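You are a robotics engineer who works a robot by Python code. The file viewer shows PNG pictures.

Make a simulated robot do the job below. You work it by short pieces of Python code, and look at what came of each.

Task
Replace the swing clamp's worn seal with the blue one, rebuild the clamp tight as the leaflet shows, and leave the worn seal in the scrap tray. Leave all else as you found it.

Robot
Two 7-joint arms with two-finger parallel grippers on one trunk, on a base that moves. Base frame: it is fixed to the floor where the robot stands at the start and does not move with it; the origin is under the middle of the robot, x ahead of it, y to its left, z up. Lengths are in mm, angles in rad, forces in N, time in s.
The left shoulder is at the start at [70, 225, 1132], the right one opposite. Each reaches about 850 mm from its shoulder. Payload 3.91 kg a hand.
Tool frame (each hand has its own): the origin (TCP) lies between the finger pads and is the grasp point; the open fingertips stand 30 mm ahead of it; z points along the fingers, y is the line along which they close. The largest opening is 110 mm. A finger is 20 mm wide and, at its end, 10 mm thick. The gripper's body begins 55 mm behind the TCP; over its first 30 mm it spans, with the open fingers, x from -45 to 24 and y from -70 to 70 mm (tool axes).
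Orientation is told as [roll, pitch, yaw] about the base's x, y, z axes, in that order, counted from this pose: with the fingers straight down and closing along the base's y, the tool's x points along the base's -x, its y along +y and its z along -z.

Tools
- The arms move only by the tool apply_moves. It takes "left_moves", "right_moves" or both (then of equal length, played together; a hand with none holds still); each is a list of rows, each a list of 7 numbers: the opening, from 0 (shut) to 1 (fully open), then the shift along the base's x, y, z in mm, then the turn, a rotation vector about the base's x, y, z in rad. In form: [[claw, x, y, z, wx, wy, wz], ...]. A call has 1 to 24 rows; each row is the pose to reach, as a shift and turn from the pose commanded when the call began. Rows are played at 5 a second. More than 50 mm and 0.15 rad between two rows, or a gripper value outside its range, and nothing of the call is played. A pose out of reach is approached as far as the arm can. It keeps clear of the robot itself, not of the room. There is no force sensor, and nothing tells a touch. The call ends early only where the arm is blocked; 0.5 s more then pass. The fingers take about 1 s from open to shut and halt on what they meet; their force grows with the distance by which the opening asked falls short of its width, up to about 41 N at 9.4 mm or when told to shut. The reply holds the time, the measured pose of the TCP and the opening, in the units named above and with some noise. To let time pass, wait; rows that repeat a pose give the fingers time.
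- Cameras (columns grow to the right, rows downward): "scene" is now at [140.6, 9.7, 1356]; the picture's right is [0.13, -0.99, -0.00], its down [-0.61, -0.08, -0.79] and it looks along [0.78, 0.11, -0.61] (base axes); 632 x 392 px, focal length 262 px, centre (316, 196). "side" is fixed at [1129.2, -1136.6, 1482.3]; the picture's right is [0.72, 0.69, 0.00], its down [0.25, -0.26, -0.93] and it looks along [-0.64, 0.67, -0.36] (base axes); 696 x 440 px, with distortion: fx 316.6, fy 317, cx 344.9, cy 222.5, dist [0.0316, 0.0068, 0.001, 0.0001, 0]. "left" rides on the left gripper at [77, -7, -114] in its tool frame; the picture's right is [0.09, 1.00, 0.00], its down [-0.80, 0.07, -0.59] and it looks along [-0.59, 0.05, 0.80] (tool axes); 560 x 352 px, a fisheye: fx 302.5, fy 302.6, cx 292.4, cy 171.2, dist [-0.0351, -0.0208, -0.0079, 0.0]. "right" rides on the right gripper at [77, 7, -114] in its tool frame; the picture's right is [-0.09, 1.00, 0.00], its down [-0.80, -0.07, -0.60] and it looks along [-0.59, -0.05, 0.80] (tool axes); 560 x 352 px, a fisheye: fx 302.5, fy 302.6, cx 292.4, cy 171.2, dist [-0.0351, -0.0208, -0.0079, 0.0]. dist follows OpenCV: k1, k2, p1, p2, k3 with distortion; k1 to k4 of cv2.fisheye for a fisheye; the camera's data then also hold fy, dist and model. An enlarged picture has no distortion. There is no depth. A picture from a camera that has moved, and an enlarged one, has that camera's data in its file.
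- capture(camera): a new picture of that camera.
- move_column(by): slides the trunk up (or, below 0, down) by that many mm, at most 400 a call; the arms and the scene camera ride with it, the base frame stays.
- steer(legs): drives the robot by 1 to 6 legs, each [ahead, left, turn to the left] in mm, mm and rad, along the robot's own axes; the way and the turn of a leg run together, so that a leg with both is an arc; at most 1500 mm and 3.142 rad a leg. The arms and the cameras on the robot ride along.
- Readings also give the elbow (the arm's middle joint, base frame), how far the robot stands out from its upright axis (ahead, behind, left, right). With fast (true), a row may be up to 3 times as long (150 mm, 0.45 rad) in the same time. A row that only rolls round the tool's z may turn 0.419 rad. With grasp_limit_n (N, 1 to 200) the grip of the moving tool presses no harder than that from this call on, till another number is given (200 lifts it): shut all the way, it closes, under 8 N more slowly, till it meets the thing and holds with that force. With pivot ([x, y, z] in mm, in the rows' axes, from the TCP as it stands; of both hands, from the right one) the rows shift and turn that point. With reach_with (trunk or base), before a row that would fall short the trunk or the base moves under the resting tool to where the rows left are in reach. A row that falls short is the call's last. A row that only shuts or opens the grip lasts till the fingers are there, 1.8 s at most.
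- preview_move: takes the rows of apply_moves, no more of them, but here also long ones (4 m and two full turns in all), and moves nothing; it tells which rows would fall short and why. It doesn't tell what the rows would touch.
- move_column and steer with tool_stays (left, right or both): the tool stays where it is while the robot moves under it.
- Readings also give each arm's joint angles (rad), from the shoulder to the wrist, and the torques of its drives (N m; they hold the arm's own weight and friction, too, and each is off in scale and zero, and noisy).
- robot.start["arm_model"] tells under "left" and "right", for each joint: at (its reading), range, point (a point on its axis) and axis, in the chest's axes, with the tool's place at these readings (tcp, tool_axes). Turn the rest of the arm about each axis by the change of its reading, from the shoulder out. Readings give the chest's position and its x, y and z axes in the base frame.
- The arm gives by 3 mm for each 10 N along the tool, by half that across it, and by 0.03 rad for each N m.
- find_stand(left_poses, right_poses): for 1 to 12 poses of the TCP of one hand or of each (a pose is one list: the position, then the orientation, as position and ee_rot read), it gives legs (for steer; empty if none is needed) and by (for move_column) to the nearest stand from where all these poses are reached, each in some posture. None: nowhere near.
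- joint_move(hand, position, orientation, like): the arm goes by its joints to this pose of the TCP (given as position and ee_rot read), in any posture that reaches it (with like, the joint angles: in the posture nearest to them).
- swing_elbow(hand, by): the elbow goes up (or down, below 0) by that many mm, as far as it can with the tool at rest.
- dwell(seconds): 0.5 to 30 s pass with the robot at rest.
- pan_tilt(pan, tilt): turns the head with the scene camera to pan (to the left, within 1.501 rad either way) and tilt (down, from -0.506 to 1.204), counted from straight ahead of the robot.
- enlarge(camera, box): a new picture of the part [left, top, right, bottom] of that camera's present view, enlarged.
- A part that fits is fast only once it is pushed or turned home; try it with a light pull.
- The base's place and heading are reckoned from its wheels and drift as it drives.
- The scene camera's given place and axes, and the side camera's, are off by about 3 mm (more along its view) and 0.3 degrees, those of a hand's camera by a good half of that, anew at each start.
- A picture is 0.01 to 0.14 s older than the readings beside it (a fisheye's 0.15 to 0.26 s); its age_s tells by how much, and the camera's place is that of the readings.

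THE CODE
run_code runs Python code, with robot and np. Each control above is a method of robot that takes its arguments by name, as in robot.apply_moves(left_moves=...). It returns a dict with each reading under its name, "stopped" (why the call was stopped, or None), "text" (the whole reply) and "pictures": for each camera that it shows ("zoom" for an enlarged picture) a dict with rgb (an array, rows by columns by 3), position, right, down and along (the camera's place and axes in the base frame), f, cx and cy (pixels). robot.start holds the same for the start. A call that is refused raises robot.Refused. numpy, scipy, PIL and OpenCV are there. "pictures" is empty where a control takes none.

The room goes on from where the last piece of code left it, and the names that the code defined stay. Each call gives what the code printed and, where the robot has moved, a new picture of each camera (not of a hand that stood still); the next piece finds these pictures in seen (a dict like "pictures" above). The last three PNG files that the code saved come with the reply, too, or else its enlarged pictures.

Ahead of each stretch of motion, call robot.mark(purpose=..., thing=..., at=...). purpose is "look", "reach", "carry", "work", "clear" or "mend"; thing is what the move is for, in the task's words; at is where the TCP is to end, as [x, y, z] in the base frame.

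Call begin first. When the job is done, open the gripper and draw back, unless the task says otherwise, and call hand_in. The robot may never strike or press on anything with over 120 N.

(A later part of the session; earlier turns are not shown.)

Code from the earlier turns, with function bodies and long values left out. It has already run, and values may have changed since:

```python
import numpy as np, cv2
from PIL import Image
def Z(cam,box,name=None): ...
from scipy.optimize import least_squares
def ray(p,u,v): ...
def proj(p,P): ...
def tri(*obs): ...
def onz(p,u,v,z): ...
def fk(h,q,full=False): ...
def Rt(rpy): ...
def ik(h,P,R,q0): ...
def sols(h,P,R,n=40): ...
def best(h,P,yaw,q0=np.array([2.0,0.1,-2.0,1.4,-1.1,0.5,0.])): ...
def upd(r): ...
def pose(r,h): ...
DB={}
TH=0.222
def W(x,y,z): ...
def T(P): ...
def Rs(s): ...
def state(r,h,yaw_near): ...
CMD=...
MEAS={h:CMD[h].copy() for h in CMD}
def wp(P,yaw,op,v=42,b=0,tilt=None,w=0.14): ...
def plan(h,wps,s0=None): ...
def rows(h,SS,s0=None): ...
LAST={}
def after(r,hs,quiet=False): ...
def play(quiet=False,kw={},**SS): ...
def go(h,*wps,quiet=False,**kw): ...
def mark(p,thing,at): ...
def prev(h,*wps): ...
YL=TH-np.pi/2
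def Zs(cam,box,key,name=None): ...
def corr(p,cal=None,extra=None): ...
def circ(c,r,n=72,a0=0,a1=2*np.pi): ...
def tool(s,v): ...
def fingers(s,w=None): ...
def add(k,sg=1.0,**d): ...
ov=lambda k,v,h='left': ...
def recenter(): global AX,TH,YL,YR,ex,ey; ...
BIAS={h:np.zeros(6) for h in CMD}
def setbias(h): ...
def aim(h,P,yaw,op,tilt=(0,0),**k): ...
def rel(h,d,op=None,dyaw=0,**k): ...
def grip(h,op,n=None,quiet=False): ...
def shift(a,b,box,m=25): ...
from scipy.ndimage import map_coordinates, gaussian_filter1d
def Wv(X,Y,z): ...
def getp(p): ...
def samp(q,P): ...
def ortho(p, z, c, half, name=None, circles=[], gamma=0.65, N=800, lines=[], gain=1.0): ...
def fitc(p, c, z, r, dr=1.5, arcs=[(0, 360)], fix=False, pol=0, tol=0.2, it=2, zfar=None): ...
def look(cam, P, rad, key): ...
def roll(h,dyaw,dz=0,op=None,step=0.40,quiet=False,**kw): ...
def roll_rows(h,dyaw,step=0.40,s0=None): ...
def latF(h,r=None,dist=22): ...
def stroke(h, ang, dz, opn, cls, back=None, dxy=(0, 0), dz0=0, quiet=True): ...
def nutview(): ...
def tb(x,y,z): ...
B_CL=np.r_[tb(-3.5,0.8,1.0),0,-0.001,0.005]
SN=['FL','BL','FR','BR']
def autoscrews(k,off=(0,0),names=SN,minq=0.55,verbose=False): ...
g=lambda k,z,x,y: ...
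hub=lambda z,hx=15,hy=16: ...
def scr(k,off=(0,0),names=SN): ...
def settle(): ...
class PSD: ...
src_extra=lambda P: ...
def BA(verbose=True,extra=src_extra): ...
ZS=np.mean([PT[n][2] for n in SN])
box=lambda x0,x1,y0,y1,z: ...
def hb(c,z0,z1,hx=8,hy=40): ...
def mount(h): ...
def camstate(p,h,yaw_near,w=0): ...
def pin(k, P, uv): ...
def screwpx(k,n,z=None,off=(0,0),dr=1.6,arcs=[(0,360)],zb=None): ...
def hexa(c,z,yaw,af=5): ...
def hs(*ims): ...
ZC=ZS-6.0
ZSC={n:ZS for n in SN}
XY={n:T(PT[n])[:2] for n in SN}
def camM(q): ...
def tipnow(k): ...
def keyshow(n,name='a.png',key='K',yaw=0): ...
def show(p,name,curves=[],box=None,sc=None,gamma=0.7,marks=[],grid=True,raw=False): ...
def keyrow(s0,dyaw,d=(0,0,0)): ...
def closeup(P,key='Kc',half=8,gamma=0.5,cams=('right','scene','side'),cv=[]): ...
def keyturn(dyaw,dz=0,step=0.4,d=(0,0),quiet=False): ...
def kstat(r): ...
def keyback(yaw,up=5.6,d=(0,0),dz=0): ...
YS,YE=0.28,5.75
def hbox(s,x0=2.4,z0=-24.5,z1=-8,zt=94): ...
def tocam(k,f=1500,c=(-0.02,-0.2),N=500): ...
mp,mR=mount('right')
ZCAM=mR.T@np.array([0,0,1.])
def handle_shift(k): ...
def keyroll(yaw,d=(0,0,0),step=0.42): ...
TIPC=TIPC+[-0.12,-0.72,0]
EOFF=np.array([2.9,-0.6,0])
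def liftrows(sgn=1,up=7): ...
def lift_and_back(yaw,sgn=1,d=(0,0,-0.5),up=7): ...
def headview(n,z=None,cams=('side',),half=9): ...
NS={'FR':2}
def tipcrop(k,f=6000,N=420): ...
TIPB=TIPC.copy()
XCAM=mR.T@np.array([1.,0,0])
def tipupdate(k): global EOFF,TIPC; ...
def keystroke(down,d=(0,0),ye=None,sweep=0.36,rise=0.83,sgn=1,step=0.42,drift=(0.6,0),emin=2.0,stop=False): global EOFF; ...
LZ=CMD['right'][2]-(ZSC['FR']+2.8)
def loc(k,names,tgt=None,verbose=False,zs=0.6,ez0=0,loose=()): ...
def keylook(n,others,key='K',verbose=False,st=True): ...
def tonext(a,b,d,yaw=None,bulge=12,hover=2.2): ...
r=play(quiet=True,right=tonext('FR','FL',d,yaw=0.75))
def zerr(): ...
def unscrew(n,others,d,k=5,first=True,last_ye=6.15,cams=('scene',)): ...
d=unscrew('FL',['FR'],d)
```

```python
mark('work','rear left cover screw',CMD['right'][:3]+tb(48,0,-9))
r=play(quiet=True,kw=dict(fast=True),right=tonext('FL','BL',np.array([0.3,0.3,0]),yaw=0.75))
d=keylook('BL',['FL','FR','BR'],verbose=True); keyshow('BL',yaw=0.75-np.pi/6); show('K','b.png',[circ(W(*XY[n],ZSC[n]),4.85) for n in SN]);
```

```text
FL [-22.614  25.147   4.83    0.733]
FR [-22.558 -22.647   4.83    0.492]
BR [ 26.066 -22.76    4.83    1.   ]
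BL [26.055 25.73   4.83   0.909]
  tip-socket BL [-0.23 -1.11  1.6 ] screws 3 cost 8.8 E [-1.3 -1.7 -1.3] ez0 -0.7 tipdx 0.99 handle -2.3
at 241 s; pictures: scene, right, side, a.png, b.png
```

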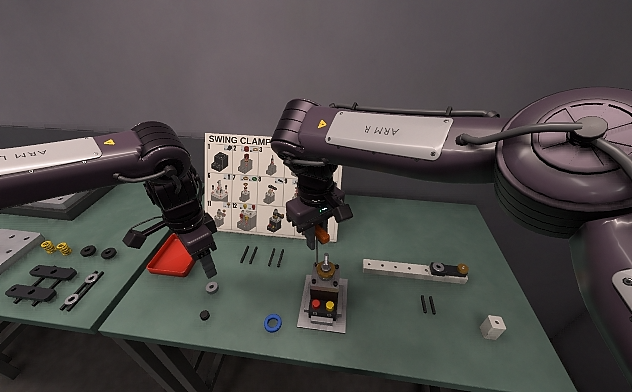

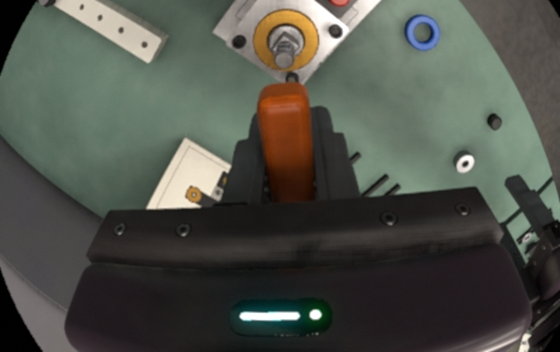

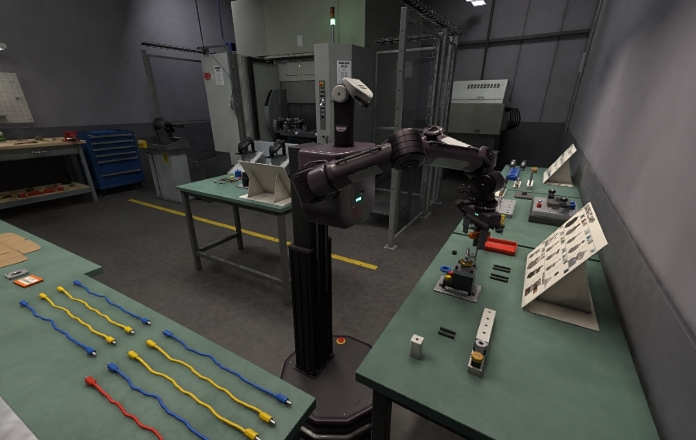

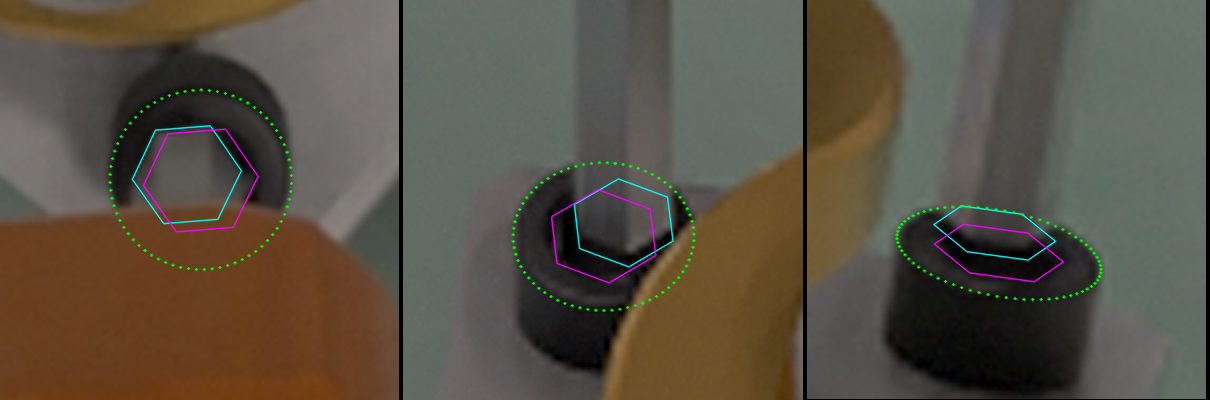

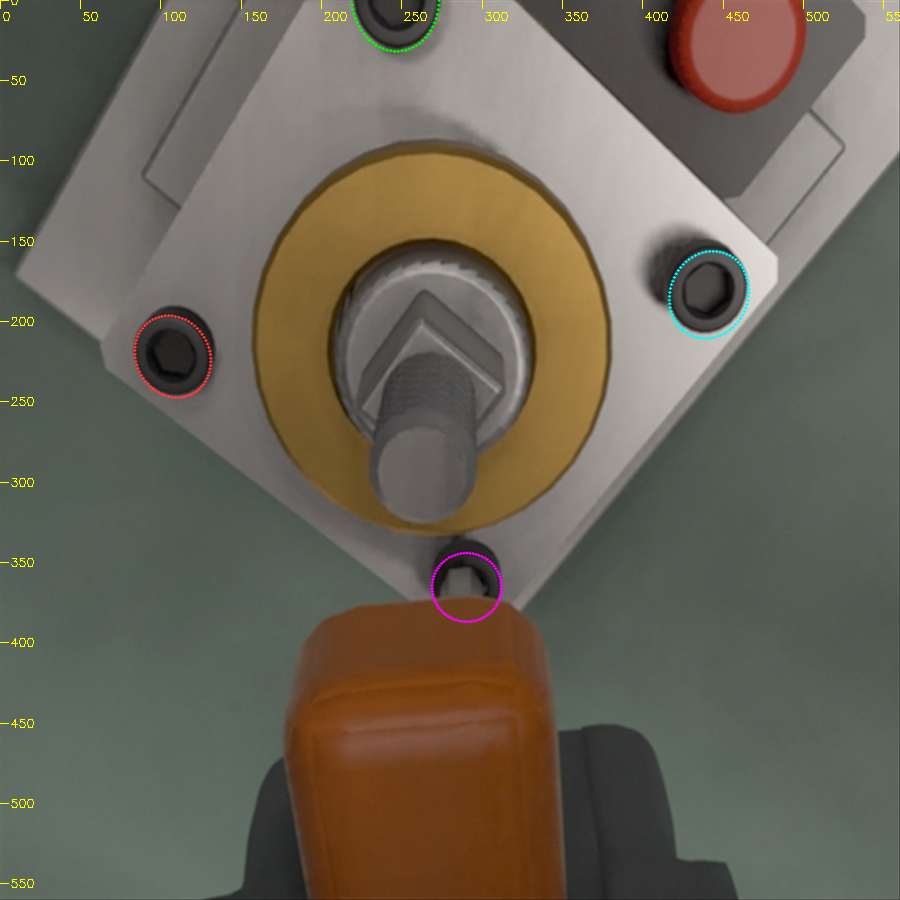

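```python
d=unscrew('BL',['BR','FL'],d,cams=('side',))
```

```text
t 245.0 yaw 5.754/5.750 dz 1.1 w 17.3 [15.54, 5.13, 2.67, -5.93, 0.05, 0.23, -0.03] F [-0.8  0.2] q7 -2.625 e [-0.007 -0.004]
  zerr 0.8
  tip-socket BL [-0.88 -0.61  1.53] screws 3 cost 8.2 E [-0.7 -2.4 -0.9] ez0 -0.5 tipdx 0.99 handle -4.4
t 253.9 yaw 5.755/5.750 dz 0.3 w 17.3 [14.09, 4.31, 3.3, -4.99, 0.36, 0.24, -0.01] F [-0.8  1.4] q7 -2.655 e [-0.004 -0.002]
  zerr -0.0
  tip-socket BL [-0.11  0.26  1.62] screws 3 cost 7.4 E [ 0.4 -1.6 -2.1] ez0 -1.9 tipdx 1.06 handle -4.1
t 262.7 yaw 5.754/5.750 dz 1.7 w 17.3 [13.08, 4.63, 2.33, -4.92, 0.07, 0.43, -0.07] F [-1.5  0.3] q7 -2.606 e [ 0.003 -0.004]
  zerr 1.6
  tip-socket BL [-2.34  0.7   1.59] screws 3 cost 5.1 E [-0.6 -0.9 -2.3] ez0 -2.3 tipdx 0.99 handle -5.0
t 271.3 yaw 5.758/5.750 dz 1.1 w 17.3 [14.53, 4.92, 1.62, -5.72, -0.17, -0.06, -0.03] F [ 0.2 -0.7] q7 -2.616 e [-0. -0.]
  zerr 1.0
  tip-socket BL [ 0.81 -1.69  1.22] screws 3 cost 3.8 E [ 0.  -1.7 -0.7] ez0 -0.5 tipdx -0.38 handle -10.1
BL up 3.21000000000015
at 276 s; pictures: scene, right, side, b.png
```

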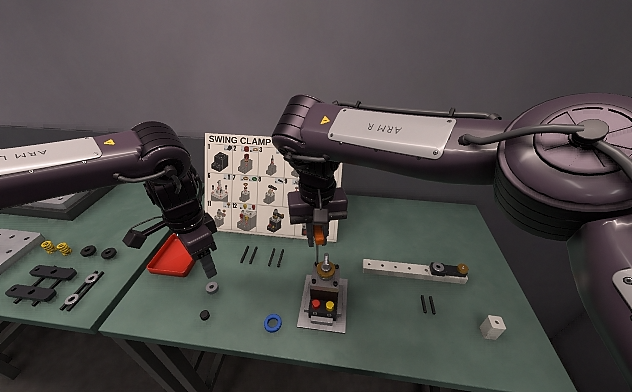

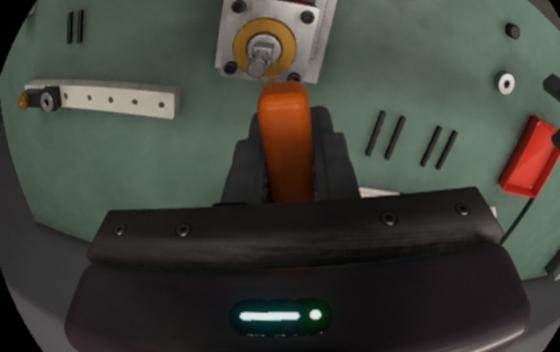

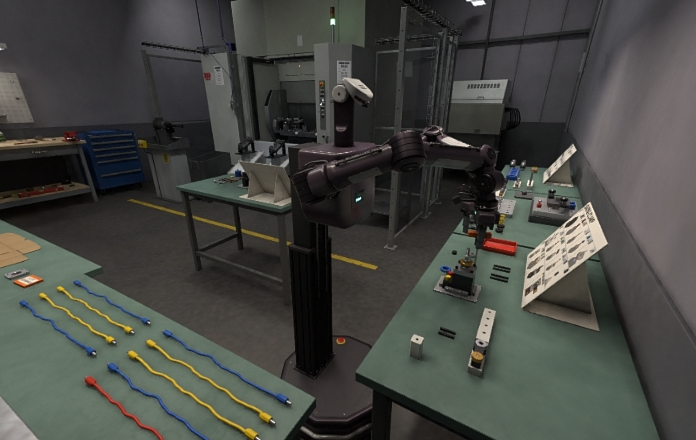

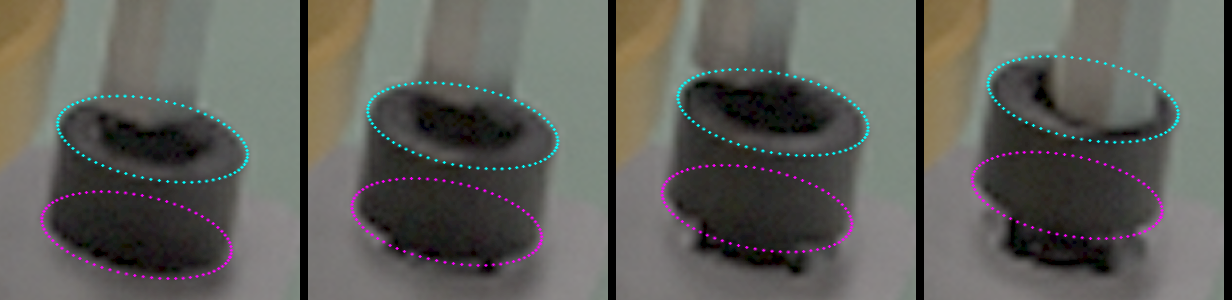

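```python
keyshow('BL',yaw=YS-np.pi/6); Image.fromarray(hs(tipcrop('Kb'),tipcrop('K'),tocam('K')[:420])).save('b.png')
look('side',MEAS['right'][:3]-[0,0,35],75,'td2'); s=CMD['right']
show('td2','c.png',hbox(s,x0=2,z0=-22,z1=-5.5,zt=96)+fingers(s,17.3),box=[210,0,480,440],sc=2); print(latF('right',dist=96),LAST['r']['right_joint torques'])
```

```text
[-0.3  0.1] [15.23, 2.89, 3.76, -3.97, 0.01, 0.09, -0.01]
at 276 s; pictures: a.png, b.png, c.png
```

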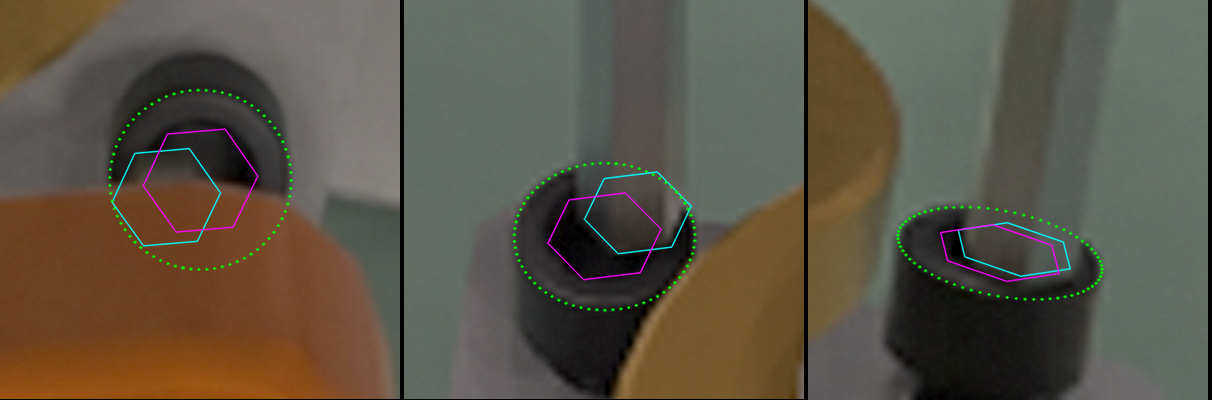

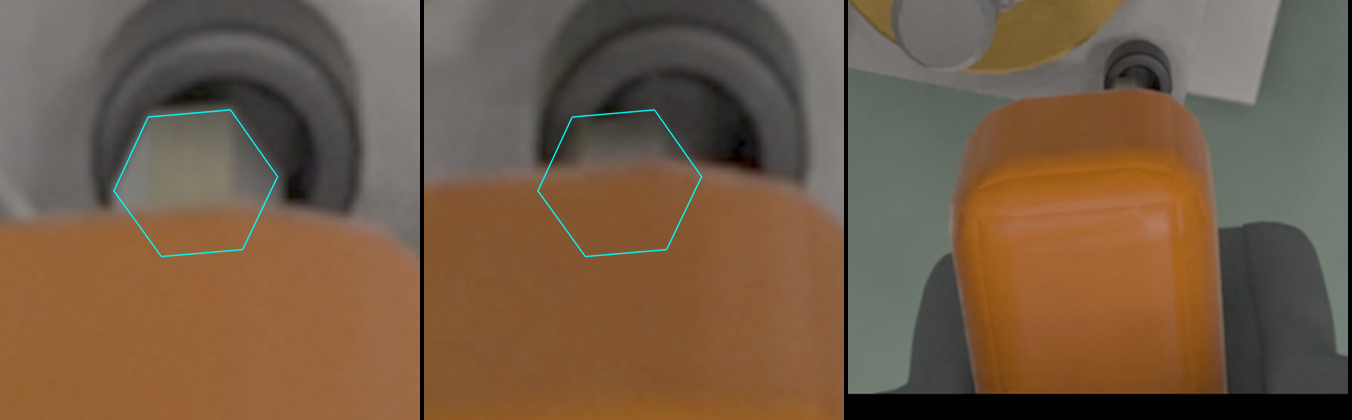

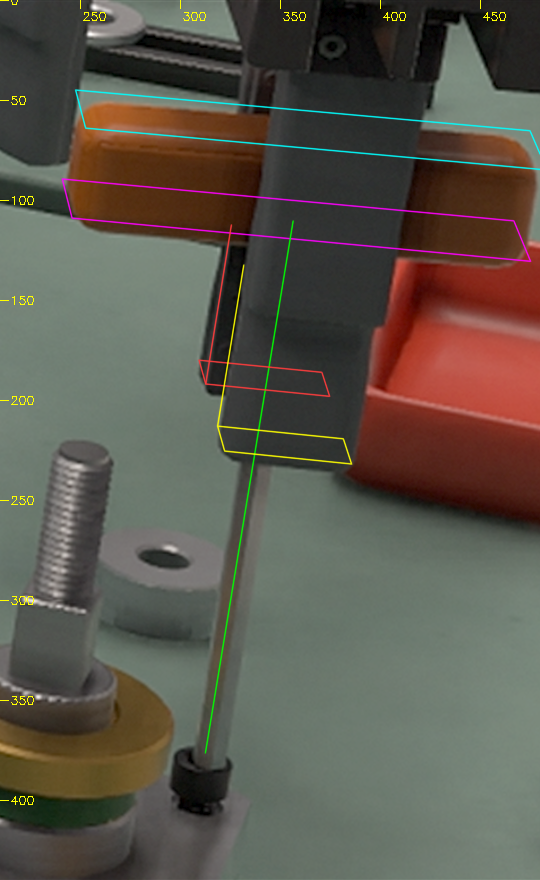

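```python
s0=CMD['right'].copy(); dd=-d[:2]*[0.9,0.9]
S=[keyrow(s0,0,(0,0,1)),keyrow(s0,0,(*dd,1)),keyrow(s0,0,(*dd,-1.5)),keyrow(s0,0.03,(*dd,-4.6))]+[keyrow(s0,a,(*dd,-4.6)) for a in(0.12,0.24,0.36)]
r=play(quiet=True,right=np.array(S)); kstat(r); ze=zerr(); print(ze)
o=closeup(W(*XY['BL'],ZSC['BL']),cams=('right','side')); Image.fromarray(np.clip(o*1.3,0,255).astype(np.uint8)).save('c.png')
```

```text
t 278.1 yaw 0.637/0.640 dz 1.6 w 17.3 [14.21, 2.72, 3.52, -4.24, 0.17, 0.19, -0.04] F [-0.5  0.7] q7 2.204 e [-0.002 -0.002]
1.4170446760767845
at 278 s; pictures: scene, right, side, c.png
```

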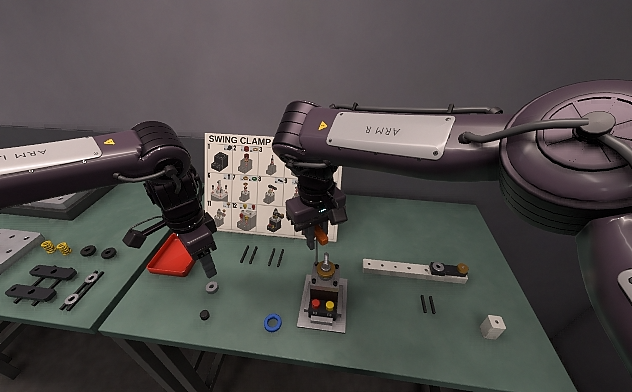

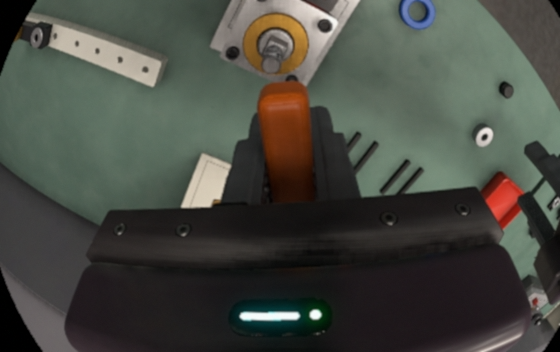

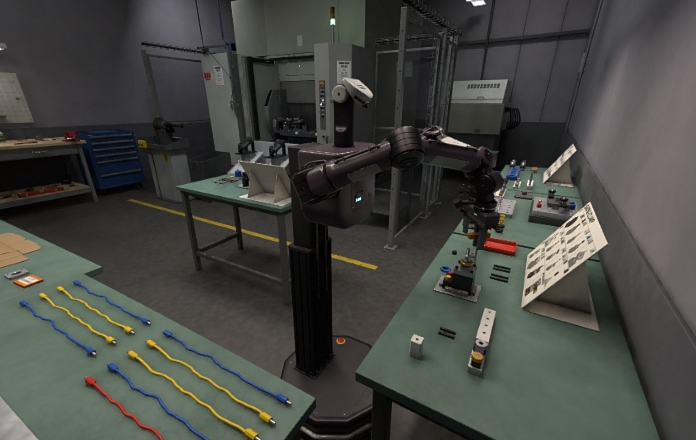

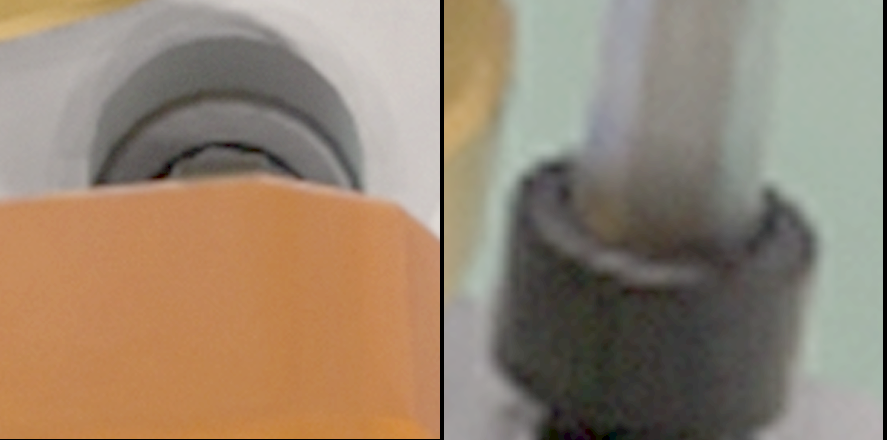

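```python
look('side',CMD['right'][:3]-[0,0,10],50,'sl0')
mark('mend','hex key',CMD['right'][:3]-[0,0,8])
s0=CMD['right'].copy()
r=play(quiet=True,kw=dict(grasp_limit_n=2),right=np.array([keyrow(s0,0,(0,0,-z)) for z in(0,1.5,3.5,5.5,7.5,8)])); kstat(r)
r=grip('right',0,200,quiet=True); kstat(r)
settle(); kstat(LAST['r']); look('right',W(*(XY['BL']*0.5),ZS),55,'Kc'); print(handle_shift('Kc'),zerr())
b0=DB['sl0']; look('side',s0[:3]-[0,0,10],50,'sl1')
Image.fromarray(hs(show('sl0',None,box=[150,0,550,440],sc=1.3),show('sl1',None,box=[150,0,550,440],sc=1.3))).save('a.png'); Image.fromarray(hs(tipcrop('Kc'),tocam('Kc')[:420])).save('b.png')
```

```text
t 279.5 yaw 0.637/0.640 dz 1.5 w 18.2 [14.2, 3.16, 3.25, -3.83, 0.05, -0.09, 0.03] F [0.4 0.1] q7 2.21 e [-0.003 -0.003]
t 280.2 yaw 0.637/0.640 dz 1.2 w 17.1 [14.25, 3.16, 3.3, -3.99, -0.01, 0.02, -0.01] F [-0.1 -0. ] q7 2.21 e [-0.006 -0.002]
t 280.7 yaw 0.637/0.640 dz 1.2 w 17.0 [14.3, 3.32, 3.26, -3.96, 0.01, 0.01, -0.02] F [-0.  0.] q7 2.21 e [-0.006 -0.002]
31.832245 0.9348453994139163
at 281 s; pictures: scene, right, side, a.png, b.png
```

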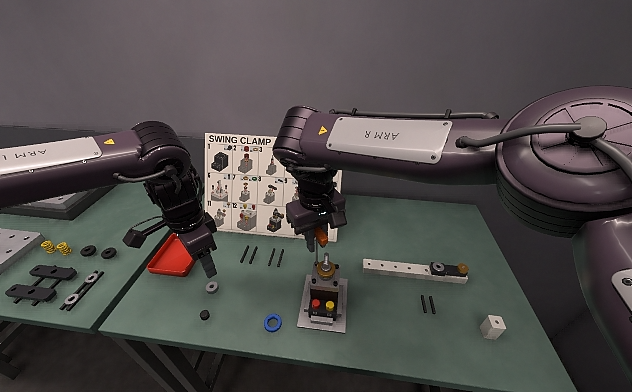

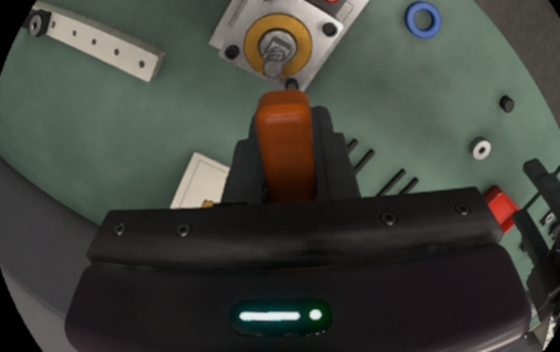

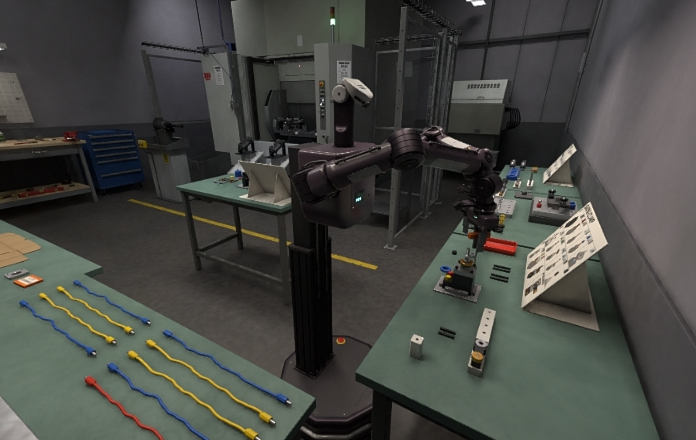

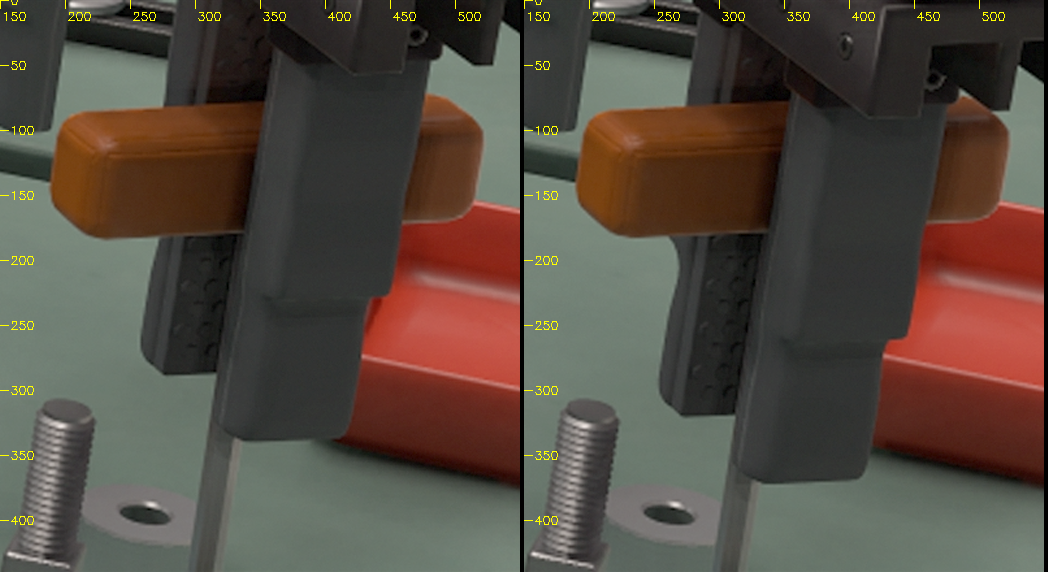

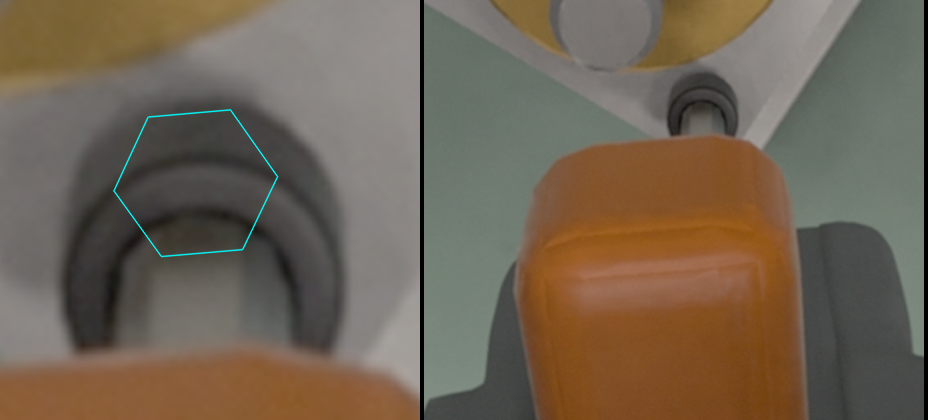

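```python
LZ0=CMD['right'][2]+1.1-(ZSC['BL']-3.2); print('LZ',LZ0)
def seatcal(key,n,others,ztip):
    global TIPB,TIPC
    TIPC=TIPB+(LZ0-96)*ZCAM; ez0=ztip-tipnow(key)[2]
    print(loc(key,others+[n],n,True,zs=0.45,ez0=ez0*0.8),ez0,DB[key]['E'][:3]); q=getp(key)
    new=(W(*XY[n],ztip)-q['position'])@camM(q); print('shift in tool axes',mR@(new-TIPC)); TIPB=new; TIPC=new.copy()
seatcal('Kc','BL',['BR','FL'],ZSC['BL']-3.2)
HREF=tocam('Kc'); LZ=LZ0; EOFFB=np.array([2.0,-0.6,0]); EOFF=EOFFB.copy()
def handle_shift(k):
    def edge(im):
        im=im.astype(np.float32); m=np.clip((im[...,0]-im[...,2]-20)/40,0,1)[95:230,190:290]; return 230-m.sum(0).mean()
    return edge(tocam(k))-edge(HREF)
def tipupdate(k):
    global TIPC,EOFF,LZ
    slip=-handle_shift(k)/5.2; LZ=LZ0+slip; B=TIPB+slip*ZCAM
    p=DB[k]; f=6000; N=420; c=(0.0,-0.28); v=(np.arange(N)-N/2)/f+c[1]; u=(np.arange(168,225)-N/2)/f
    U,V=np.meshgrid(u,v); V=V-0.085*(U-u.mean())
    im=cv2.remap(p['rgb'],(U*p['f']+p['cx']-0.5).astype(np.float32),(V*p['f']+p['cy']-0.5).astype(np.float32),cv2.INTER_LINEAR).astype(float).mean(1)
    g=gaussian_filter1d(np.sqrt(im.mean(1)),2.5,order=1); org=[j for j in range(150,N) if im[j,0]-im[j,2]>45 and im[j,0]>1.6*im[j,1]]; hi=(org[0] if len(org) else 300)-12
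    row=lambda b:(b[1]/b[2]-c[1])*f+N/2+4
    b=B+2.5*XCAM; rowb=row(b); per=row(b+XCAM)-rowb; row0=rowb+TDX[0]*per
    lo=int(max(5,row0-50)); hi=int(min(hi,row0+50)); j=lo+int(np.argmax(g[lo:hi]))
    if g[j]<0.08: print('  tip edge weak',g[j])
    else: TDX[0]=(j-rowb)/per
    TIPC=B+TDX[0]*XCAM; EOFF=EOFFB+[TDX[0],0,0]; return TDX[0]
TDX=[0.]
mark('work','rear left cover screw',CMD['right'][:3])
s1=CMD['right'].copy(); dy=TH+6.15-s1[3]; n=14
r=play(quiet=True,kw=dict(fast=True),right=np.array([keyrow(s1,dy*f,(0.6*min(1,2.5*f),0,0.83*f)) for f in np.arange(1,n+1)/n])); kstat(r); ZSC['BL']=ZS+4.1
mark('work','rear right cover screw',CMD['right'][:3]+tb(0,-48,-4))
L=liftrows(); c=CMD['right'].copy(); CMD['right']=L[-1].copy(); B=tonext('BL','BR',np.array([0.8,0.3,0]),yaw=0.75); CMD['right']=c
r=play(quiet=True,kw=dict(fast=True),right=np.vstack([L,B]))
d=keylook('BR',['FR','BL'],verbose=True); keyshow('BR',yaw=0.75-np.pi/6); Image.fromarray(hs(headview('BL'),tipcrop('K'))).save('b.png')
```

```text
LZ 89.1374719084771
BR [ 25.391 -23.587   4.83    1.   ]
FL [-23.186  24.273   4.83    0.742]
BL [25.319 24.732  4.83   1.   ]
3 -0.5444914373905476 [-0.749 -0.644 -1.038]
shift in tool axes [-0.524  0.223 -0.497]
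t 284.0 yaw 6.154/6.150 dz 2.0 w 17.0 [12.13, 4.33, 1.33, -4.54, -0.17, 0.11, -0.04] F [-0.3 -0.7] q7 -2.951 e [ 0.002 -0.003]
FR [-24.802 -22.737   4.83    0.733]
BL [22.762 25.269  4.83   0.55 ]
BR [ 23.488 -22.582   4.83    1.   ]
  tip-socket BR [-1.52 -1.16  1.82] screws 2 cost 3.3 E [ 0.5 -1.6  1.2] ez0 1.8 tipdx 0.44 handle 0.8
at 288 s; pictures: scene, right, side, a.png, b.png
```

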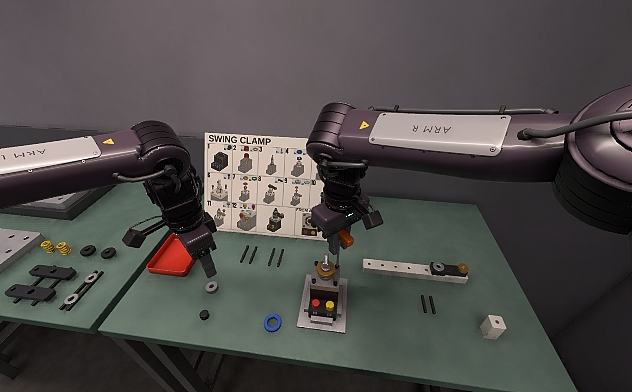

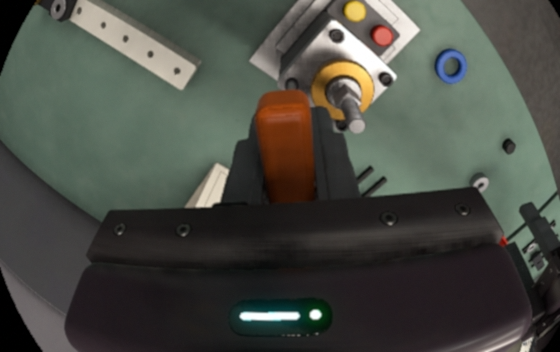

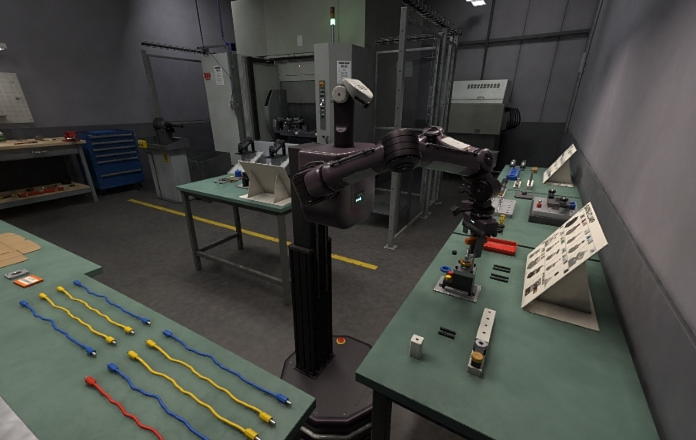

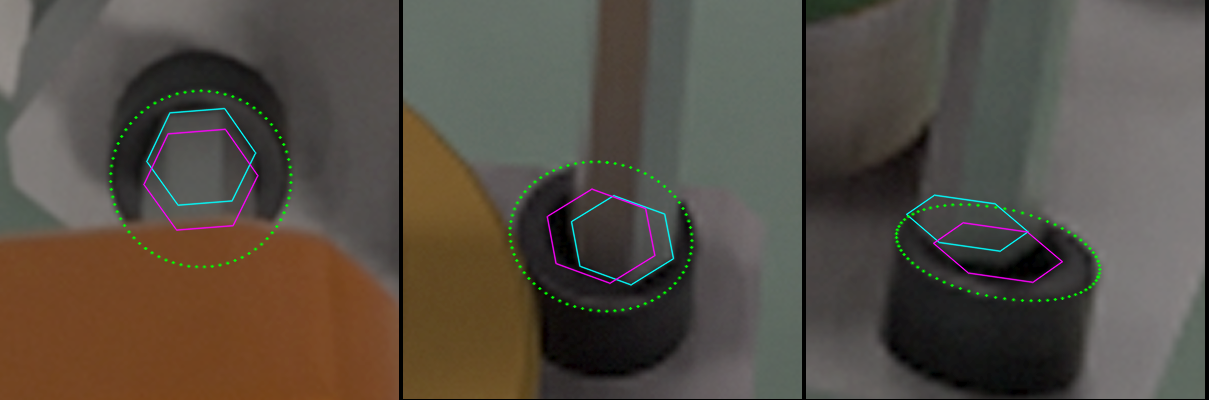

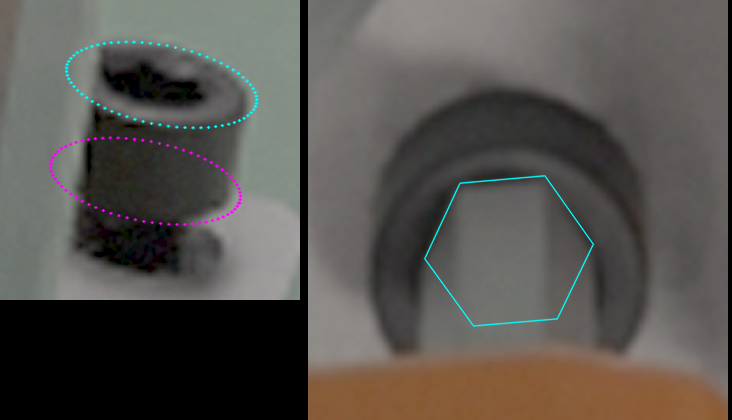

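```python
d=unscrew('BR',['FR','FL'],np.array([-1.2,-0.9,1.3]),cams=('side',))
look('side',W(0,0,965),45,'tmp'); show('tmp','a.png',[box(-31,31,-31,31,ZC)]+[circ(W(*XY[n],ZSC[n]),4.85) for n in SN]);
```

```text
t 292.5 yaw 5.757/5.750 dz 1.4 w 17.0 [13.79, 4.04, 2.44, -4.95, 0.14, -0.24, -0.01] F [0.9 0.5] q7 -2.641 e [-0.003  0.002]
  zerr 0.8
  tip-socket BR [-1.    0.63  2.43] screws 3 cost 2.7 E [-0.7 -0.3 -1.1] ez0 -1.2 tipdx 0.73 handle 0.0
t 301.2 yaw 5.752/5.750 dz 0.9 w 17.0 [13.74, 3.57, 1.73, -4.94, -0.21, -0.11, -0.04] F [ 0.4 -0.8] q7 -2.642 e [-0.004  0.001]
  zerr 0.9
  tip-socket BR [-0.6  -0.53  1.36] screws 3 cost 5.1 E [-0.5 -1.2 -1.6] ez0 -1.6 tipdx 0.79 handle 0.3
t 309.9 yaw 5.758/5.750 dz 0.1 w 17.0 [13.47, 3.85, 1.59, -5.14, -0.13, -0.14, -0.04] F [ 0.5 -0.5] q7 -2.644 e [-0.     0.003]
  zerr 0.3
  tip-socket BR [-0.08  0.63  1.16] screws 3 cost 6.1 E [-1.  -2.  -0.8] ez0 -0.6 tipdx 0.88 handle 0.1
t 318.6 yaw 5.746/5.750 dz 0.9 w 17.0 [13.56, 3.17, 1.93, -4.92, 0.05, -0.01, 0.0] F [0.  0.2] q7 -2.639 e [0.004 0.001]
  zerr 0.6
  tip-socket BR [-0.5  -0.64  1.13] screws 3 cost 3.3 E [ 0.1 -0.6  0.3] ez0 0.6 tipdx 0.88 handle -0.4
t 327.6 yaw 6.152/6.150 dz 1.9 w 17.0 [13.9, 4.7, 1.74, -4.54, -0.26, 0.14, -0.04] F [-0.4 -1. ] q7 -2.96 e [ 0.001 -0.002]
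  zerr 1.0
BR up 4.100000000000023
at 329 s; pictures: scene, right, side, b.png, a.png
```

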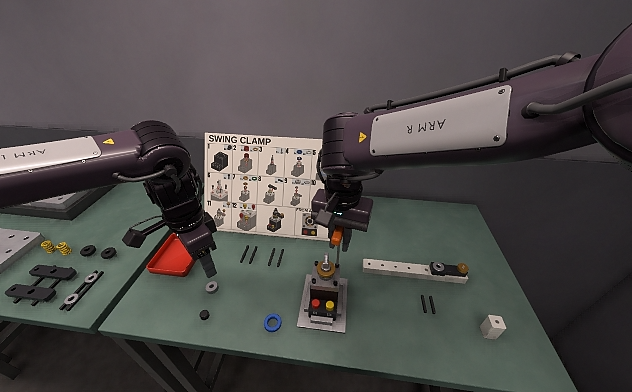

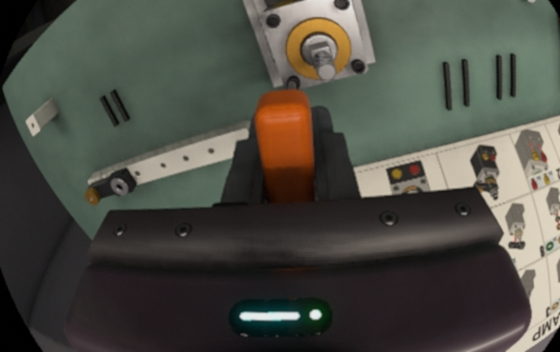

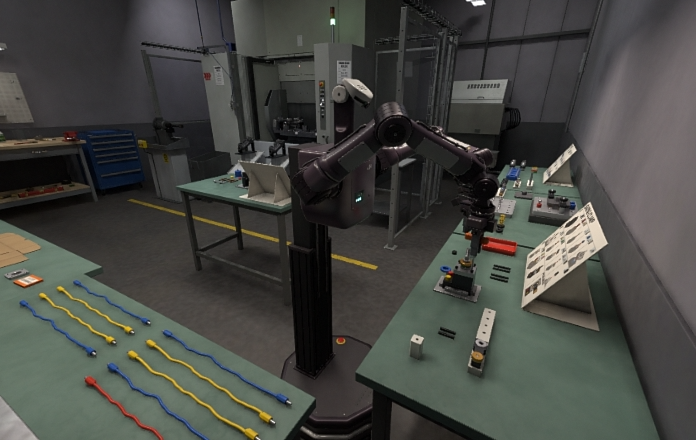

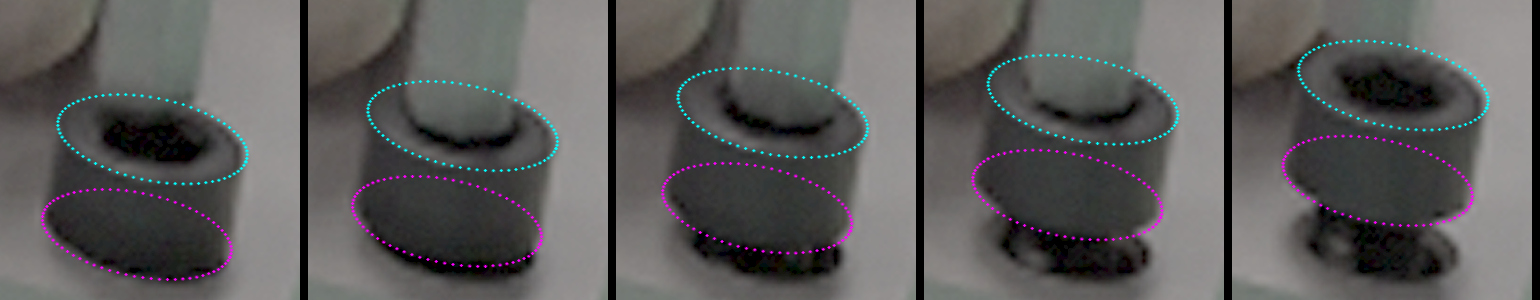

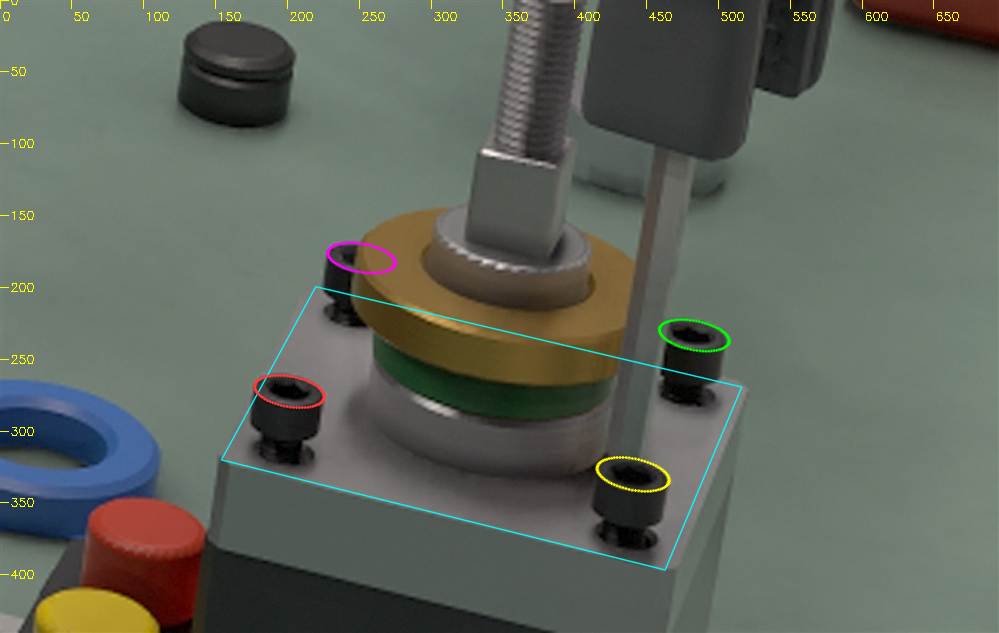

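```python
KEYB=CMD['right'].copy()
BIAS['left']=B_CL.copy()
SR=plan('right',[rel('right',[4,-4,30],v=20,b=15),wp(W(0,-140,1110),None,None,b=60),wp(W(-90,-265,1100),None,None)])
SL=plan('left',[aim('left',W(-20,200,1085),TH-1.0,58,b=50,v=30),aim('left',W(0,0,1080),YL,58,b=25,v=36),aim('left',W(0,0,1012),YL,58,v=22)])
print(len(SR),len(SL),[round(float(np.linalg.norm((SL[i]-SR[min(i,len(SR)-1)])[:2]))) for i in range(len(SL))])
mark('reach','brass ring of the swing clamp',W(0,0,994))
r=play(left=SL,right=SR); settle()
look('left',W(0,0,960),55,'Lb'); print(loc('Lb',['FL','BL','FR','BR'],verbose=True,zs=0.8,loose=SN),DB['Lb']['E'])
ortho('Lb',970.5,(0,0),40,'a.png',[(0,0,21.3),(0,0,10,979)],lines=fingers(camstate(DB['Lb'],'left',YL,MEAS['left'][6])))
look('side',W(0,0,970),40,'Db'); show('Db','b.png',[circ(W(0,0,z),rr) for z,rr in[(970.5,21.3),(963.5,21.3),(957,16),(956,17)]]+fingers(MEAS['left']));
```

```text
9 13 [286, 286, 301, 311, 316, 317, 320, 321, 305, 283, 280, 280, 280]
left t 331.0 T [ -17.93  160.4  1085.  ] yawT -1.108 tilt [-0.003  0.   ] w 58.2 | err [-21.43 161.2   74.  ] [ 0.463 -0.004  0.005] q [ 2.3   0.64 -2.2   1.77 -1.31  0.52  1.49]
right t 331.0 T [  -5.36 -142.   1103.6 ] yawT 6.078 tilt [-0.     0.001] w 17.0 | err [ 84.64 123.     3.6 ] [-0.002 -0.001  0.002] q [ 2.57  0.14 -2.55  1.73 -0.66  0.86 -3.01]
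FL [-25.622  25.718   4.83    0.383]
BL [22.592 25.08   4.83   0.767]
FR [-25.568 -22.258   4.83    0.55 ]
BR [ 22.13  -23.076   4.83    0.642]
2 [ 1.176 -0.319  0.236 -0.    -0.     0.001]
at 332 s; pictures: scene, right, left, side, a.png, b.png
```

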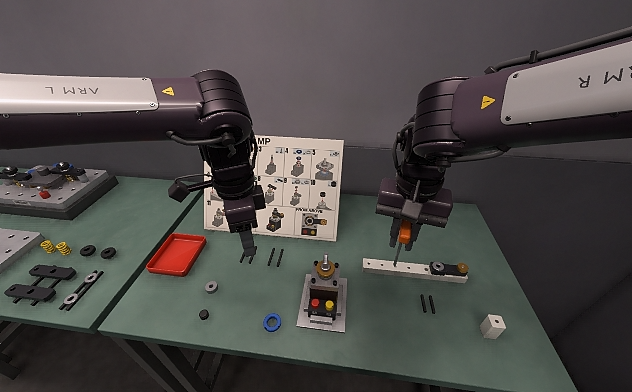

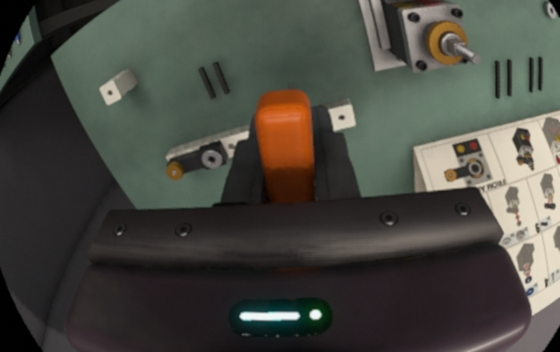

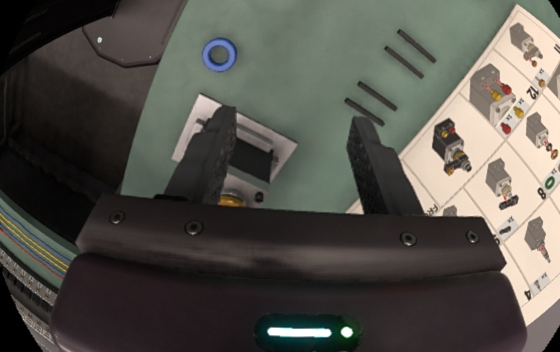

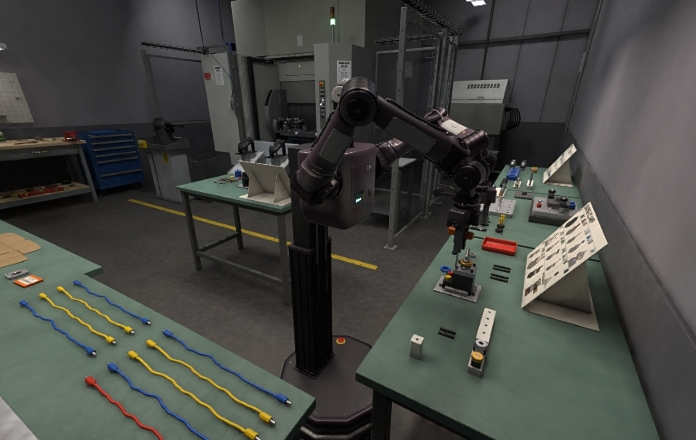

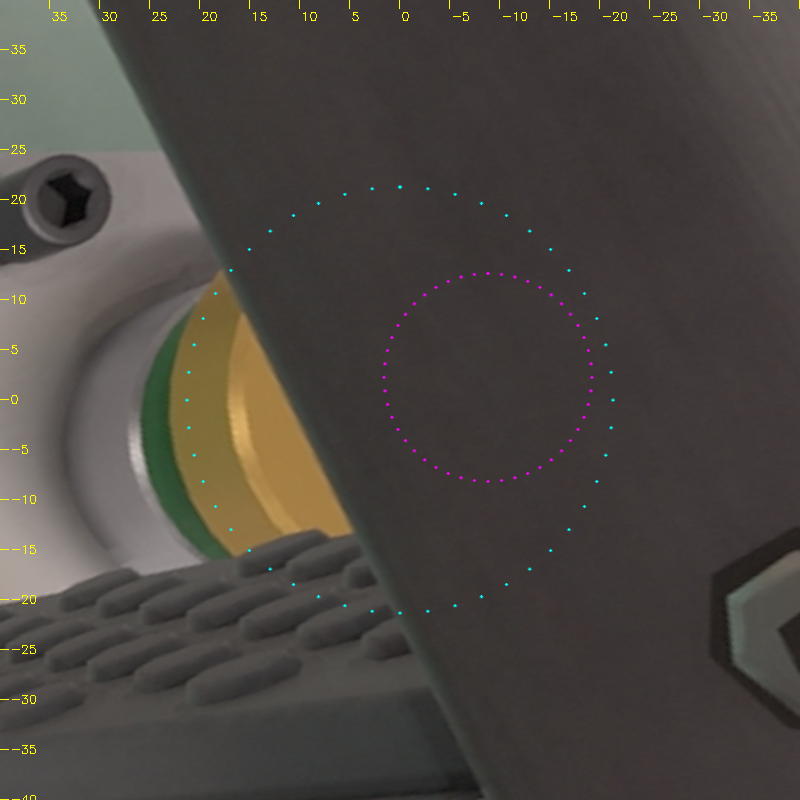

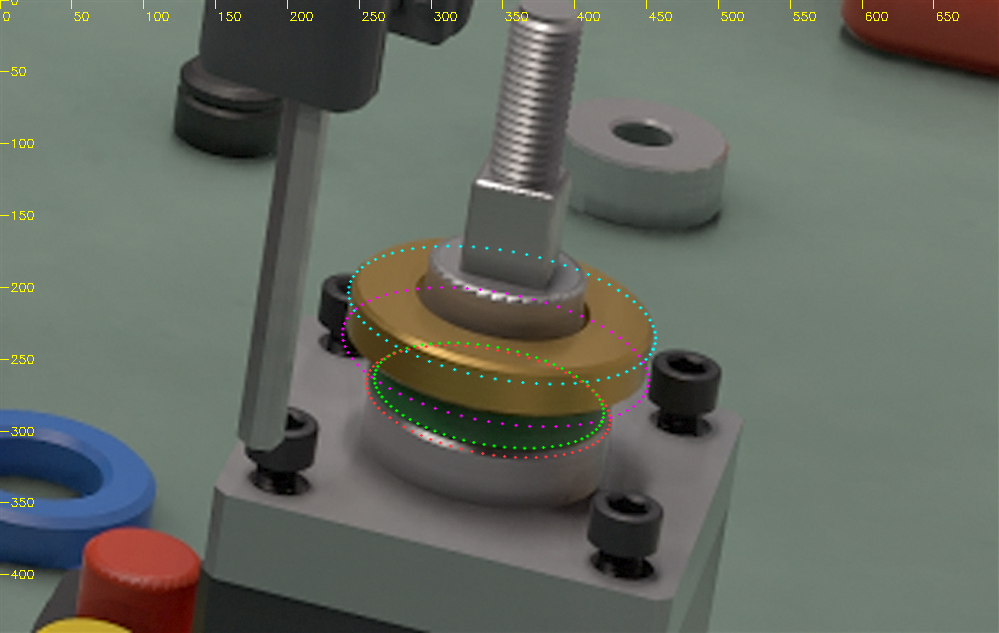

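```python
print(r['stopped']); print(r['text']); print(list(r.keys())); print([T(s[:3]) for s in SL[:7]]); print([T(s[:3]) for s in SR[:7]]); print(T(MEAS['left'][:3]),T(MEAS['right'][:3]))
```

```text
None
t: 331.0
left_position: [714.3, -11.3, 1085.0]
left_ee_rot: [-0.002, -0.002, -0.882]
left_gripper_width: 58.2
left_joint angles: [2.3, 0.635, -2.196, 1.772, -1.311, 0.524, 1.487]
left_joint torques: [22.71, -2.51, 6.82, -4.5, -0.06, -0.05, 0.03]
left_elbow: [451.8, 119.7, 1397.1]
right_position: [794.3, -303.2, 1103.6]
right_ee_rot: [0.0, 0.001, 0.021]
right_gripper_width: 17.0
right_joint angles: [2.567, 0.136, -2.552, 1.73, -0.66, 0.859, -3.014]
right_joint torques: [12.86, 1.56, 2.49, -6.52, 0.03, 0.02, -0.01]
right_elbow: [576.2, -512.9, 1480.8]
right hand out of reach, approached as far as the arm can: row 5 (row 5: joint 3, 7 at its end (1 is at the shoulder); short by 17.0 mm and 0.0 rad)
left joints allow a turn about the tool's z of: [4.538, -1.571]
right joints allow a turn about the tool's z of: [6.283, 0.0]
trunk travel left (down, up): [-732.0, 208.0]
robot x, y, heading: [275.3, -322.9, 0.227]
stands out: [553.0, 265.0, 470.0, 320.0]
chest position: [284.6, -317.5, 1236.0]
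chest axes: [[0.9753, 0.221, -0.0043], [-0.221, 0.9753, -0.0006], [0.004, 0.0015, 1.0]]
head pan, tilt: [0.134, 0.654]
['stopped', 'text', 't', 'left_position', 'left_ee_rot', 'left_gripper_width', 'left_joint angles', 'left_joint torques', 'left_elbow', 'right_position', 'right_ee_rot', 'right_gripper_width', 'right_joint angles', 'right_joint torques', 'right_elbow', 'right hand out of reach, approached as far as the arm can', "left joints allow a turn about the tool's z of", "right joints allow a turn about the tool's z of", 'trunk travel left (down, up)', 'robot x, y, heading', 'stands out', 'chest position', 'chest axes', 'head pan, tilt', 'pictures']
[array([ -25.82,  255.92, 1020.14]), array([ -22.77,  237.39, 1041.  ]), array([ -19.62,  217.32, 1060.97]), array([ -16.16,  191.38, 1075.89]), array([ -12.63,  160.25, 1082.56]), array([  -9.27,  126.84, 1082.19]), array([  -5.92,   93.35, 1081.35])]
[array([  27.7 ,  -25.11, 1065.77]), array([  25.12,  -44.1 , 1084.49]), array([  15.24,  -81.79, 1094.52]), array([   3.12, -119.25, 1102.73]), array([ -13.97, -155.45, 1106.61]), array([ -35.56, -189.39, 1106.05]), array([ -59.04, -222.  , 1103.44])]
[ -18.15  160.35 1084.8 ] [  -5.53 -141.86 1103.5 ]
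at 332 s; pictures: none, as the robot has not moved
```

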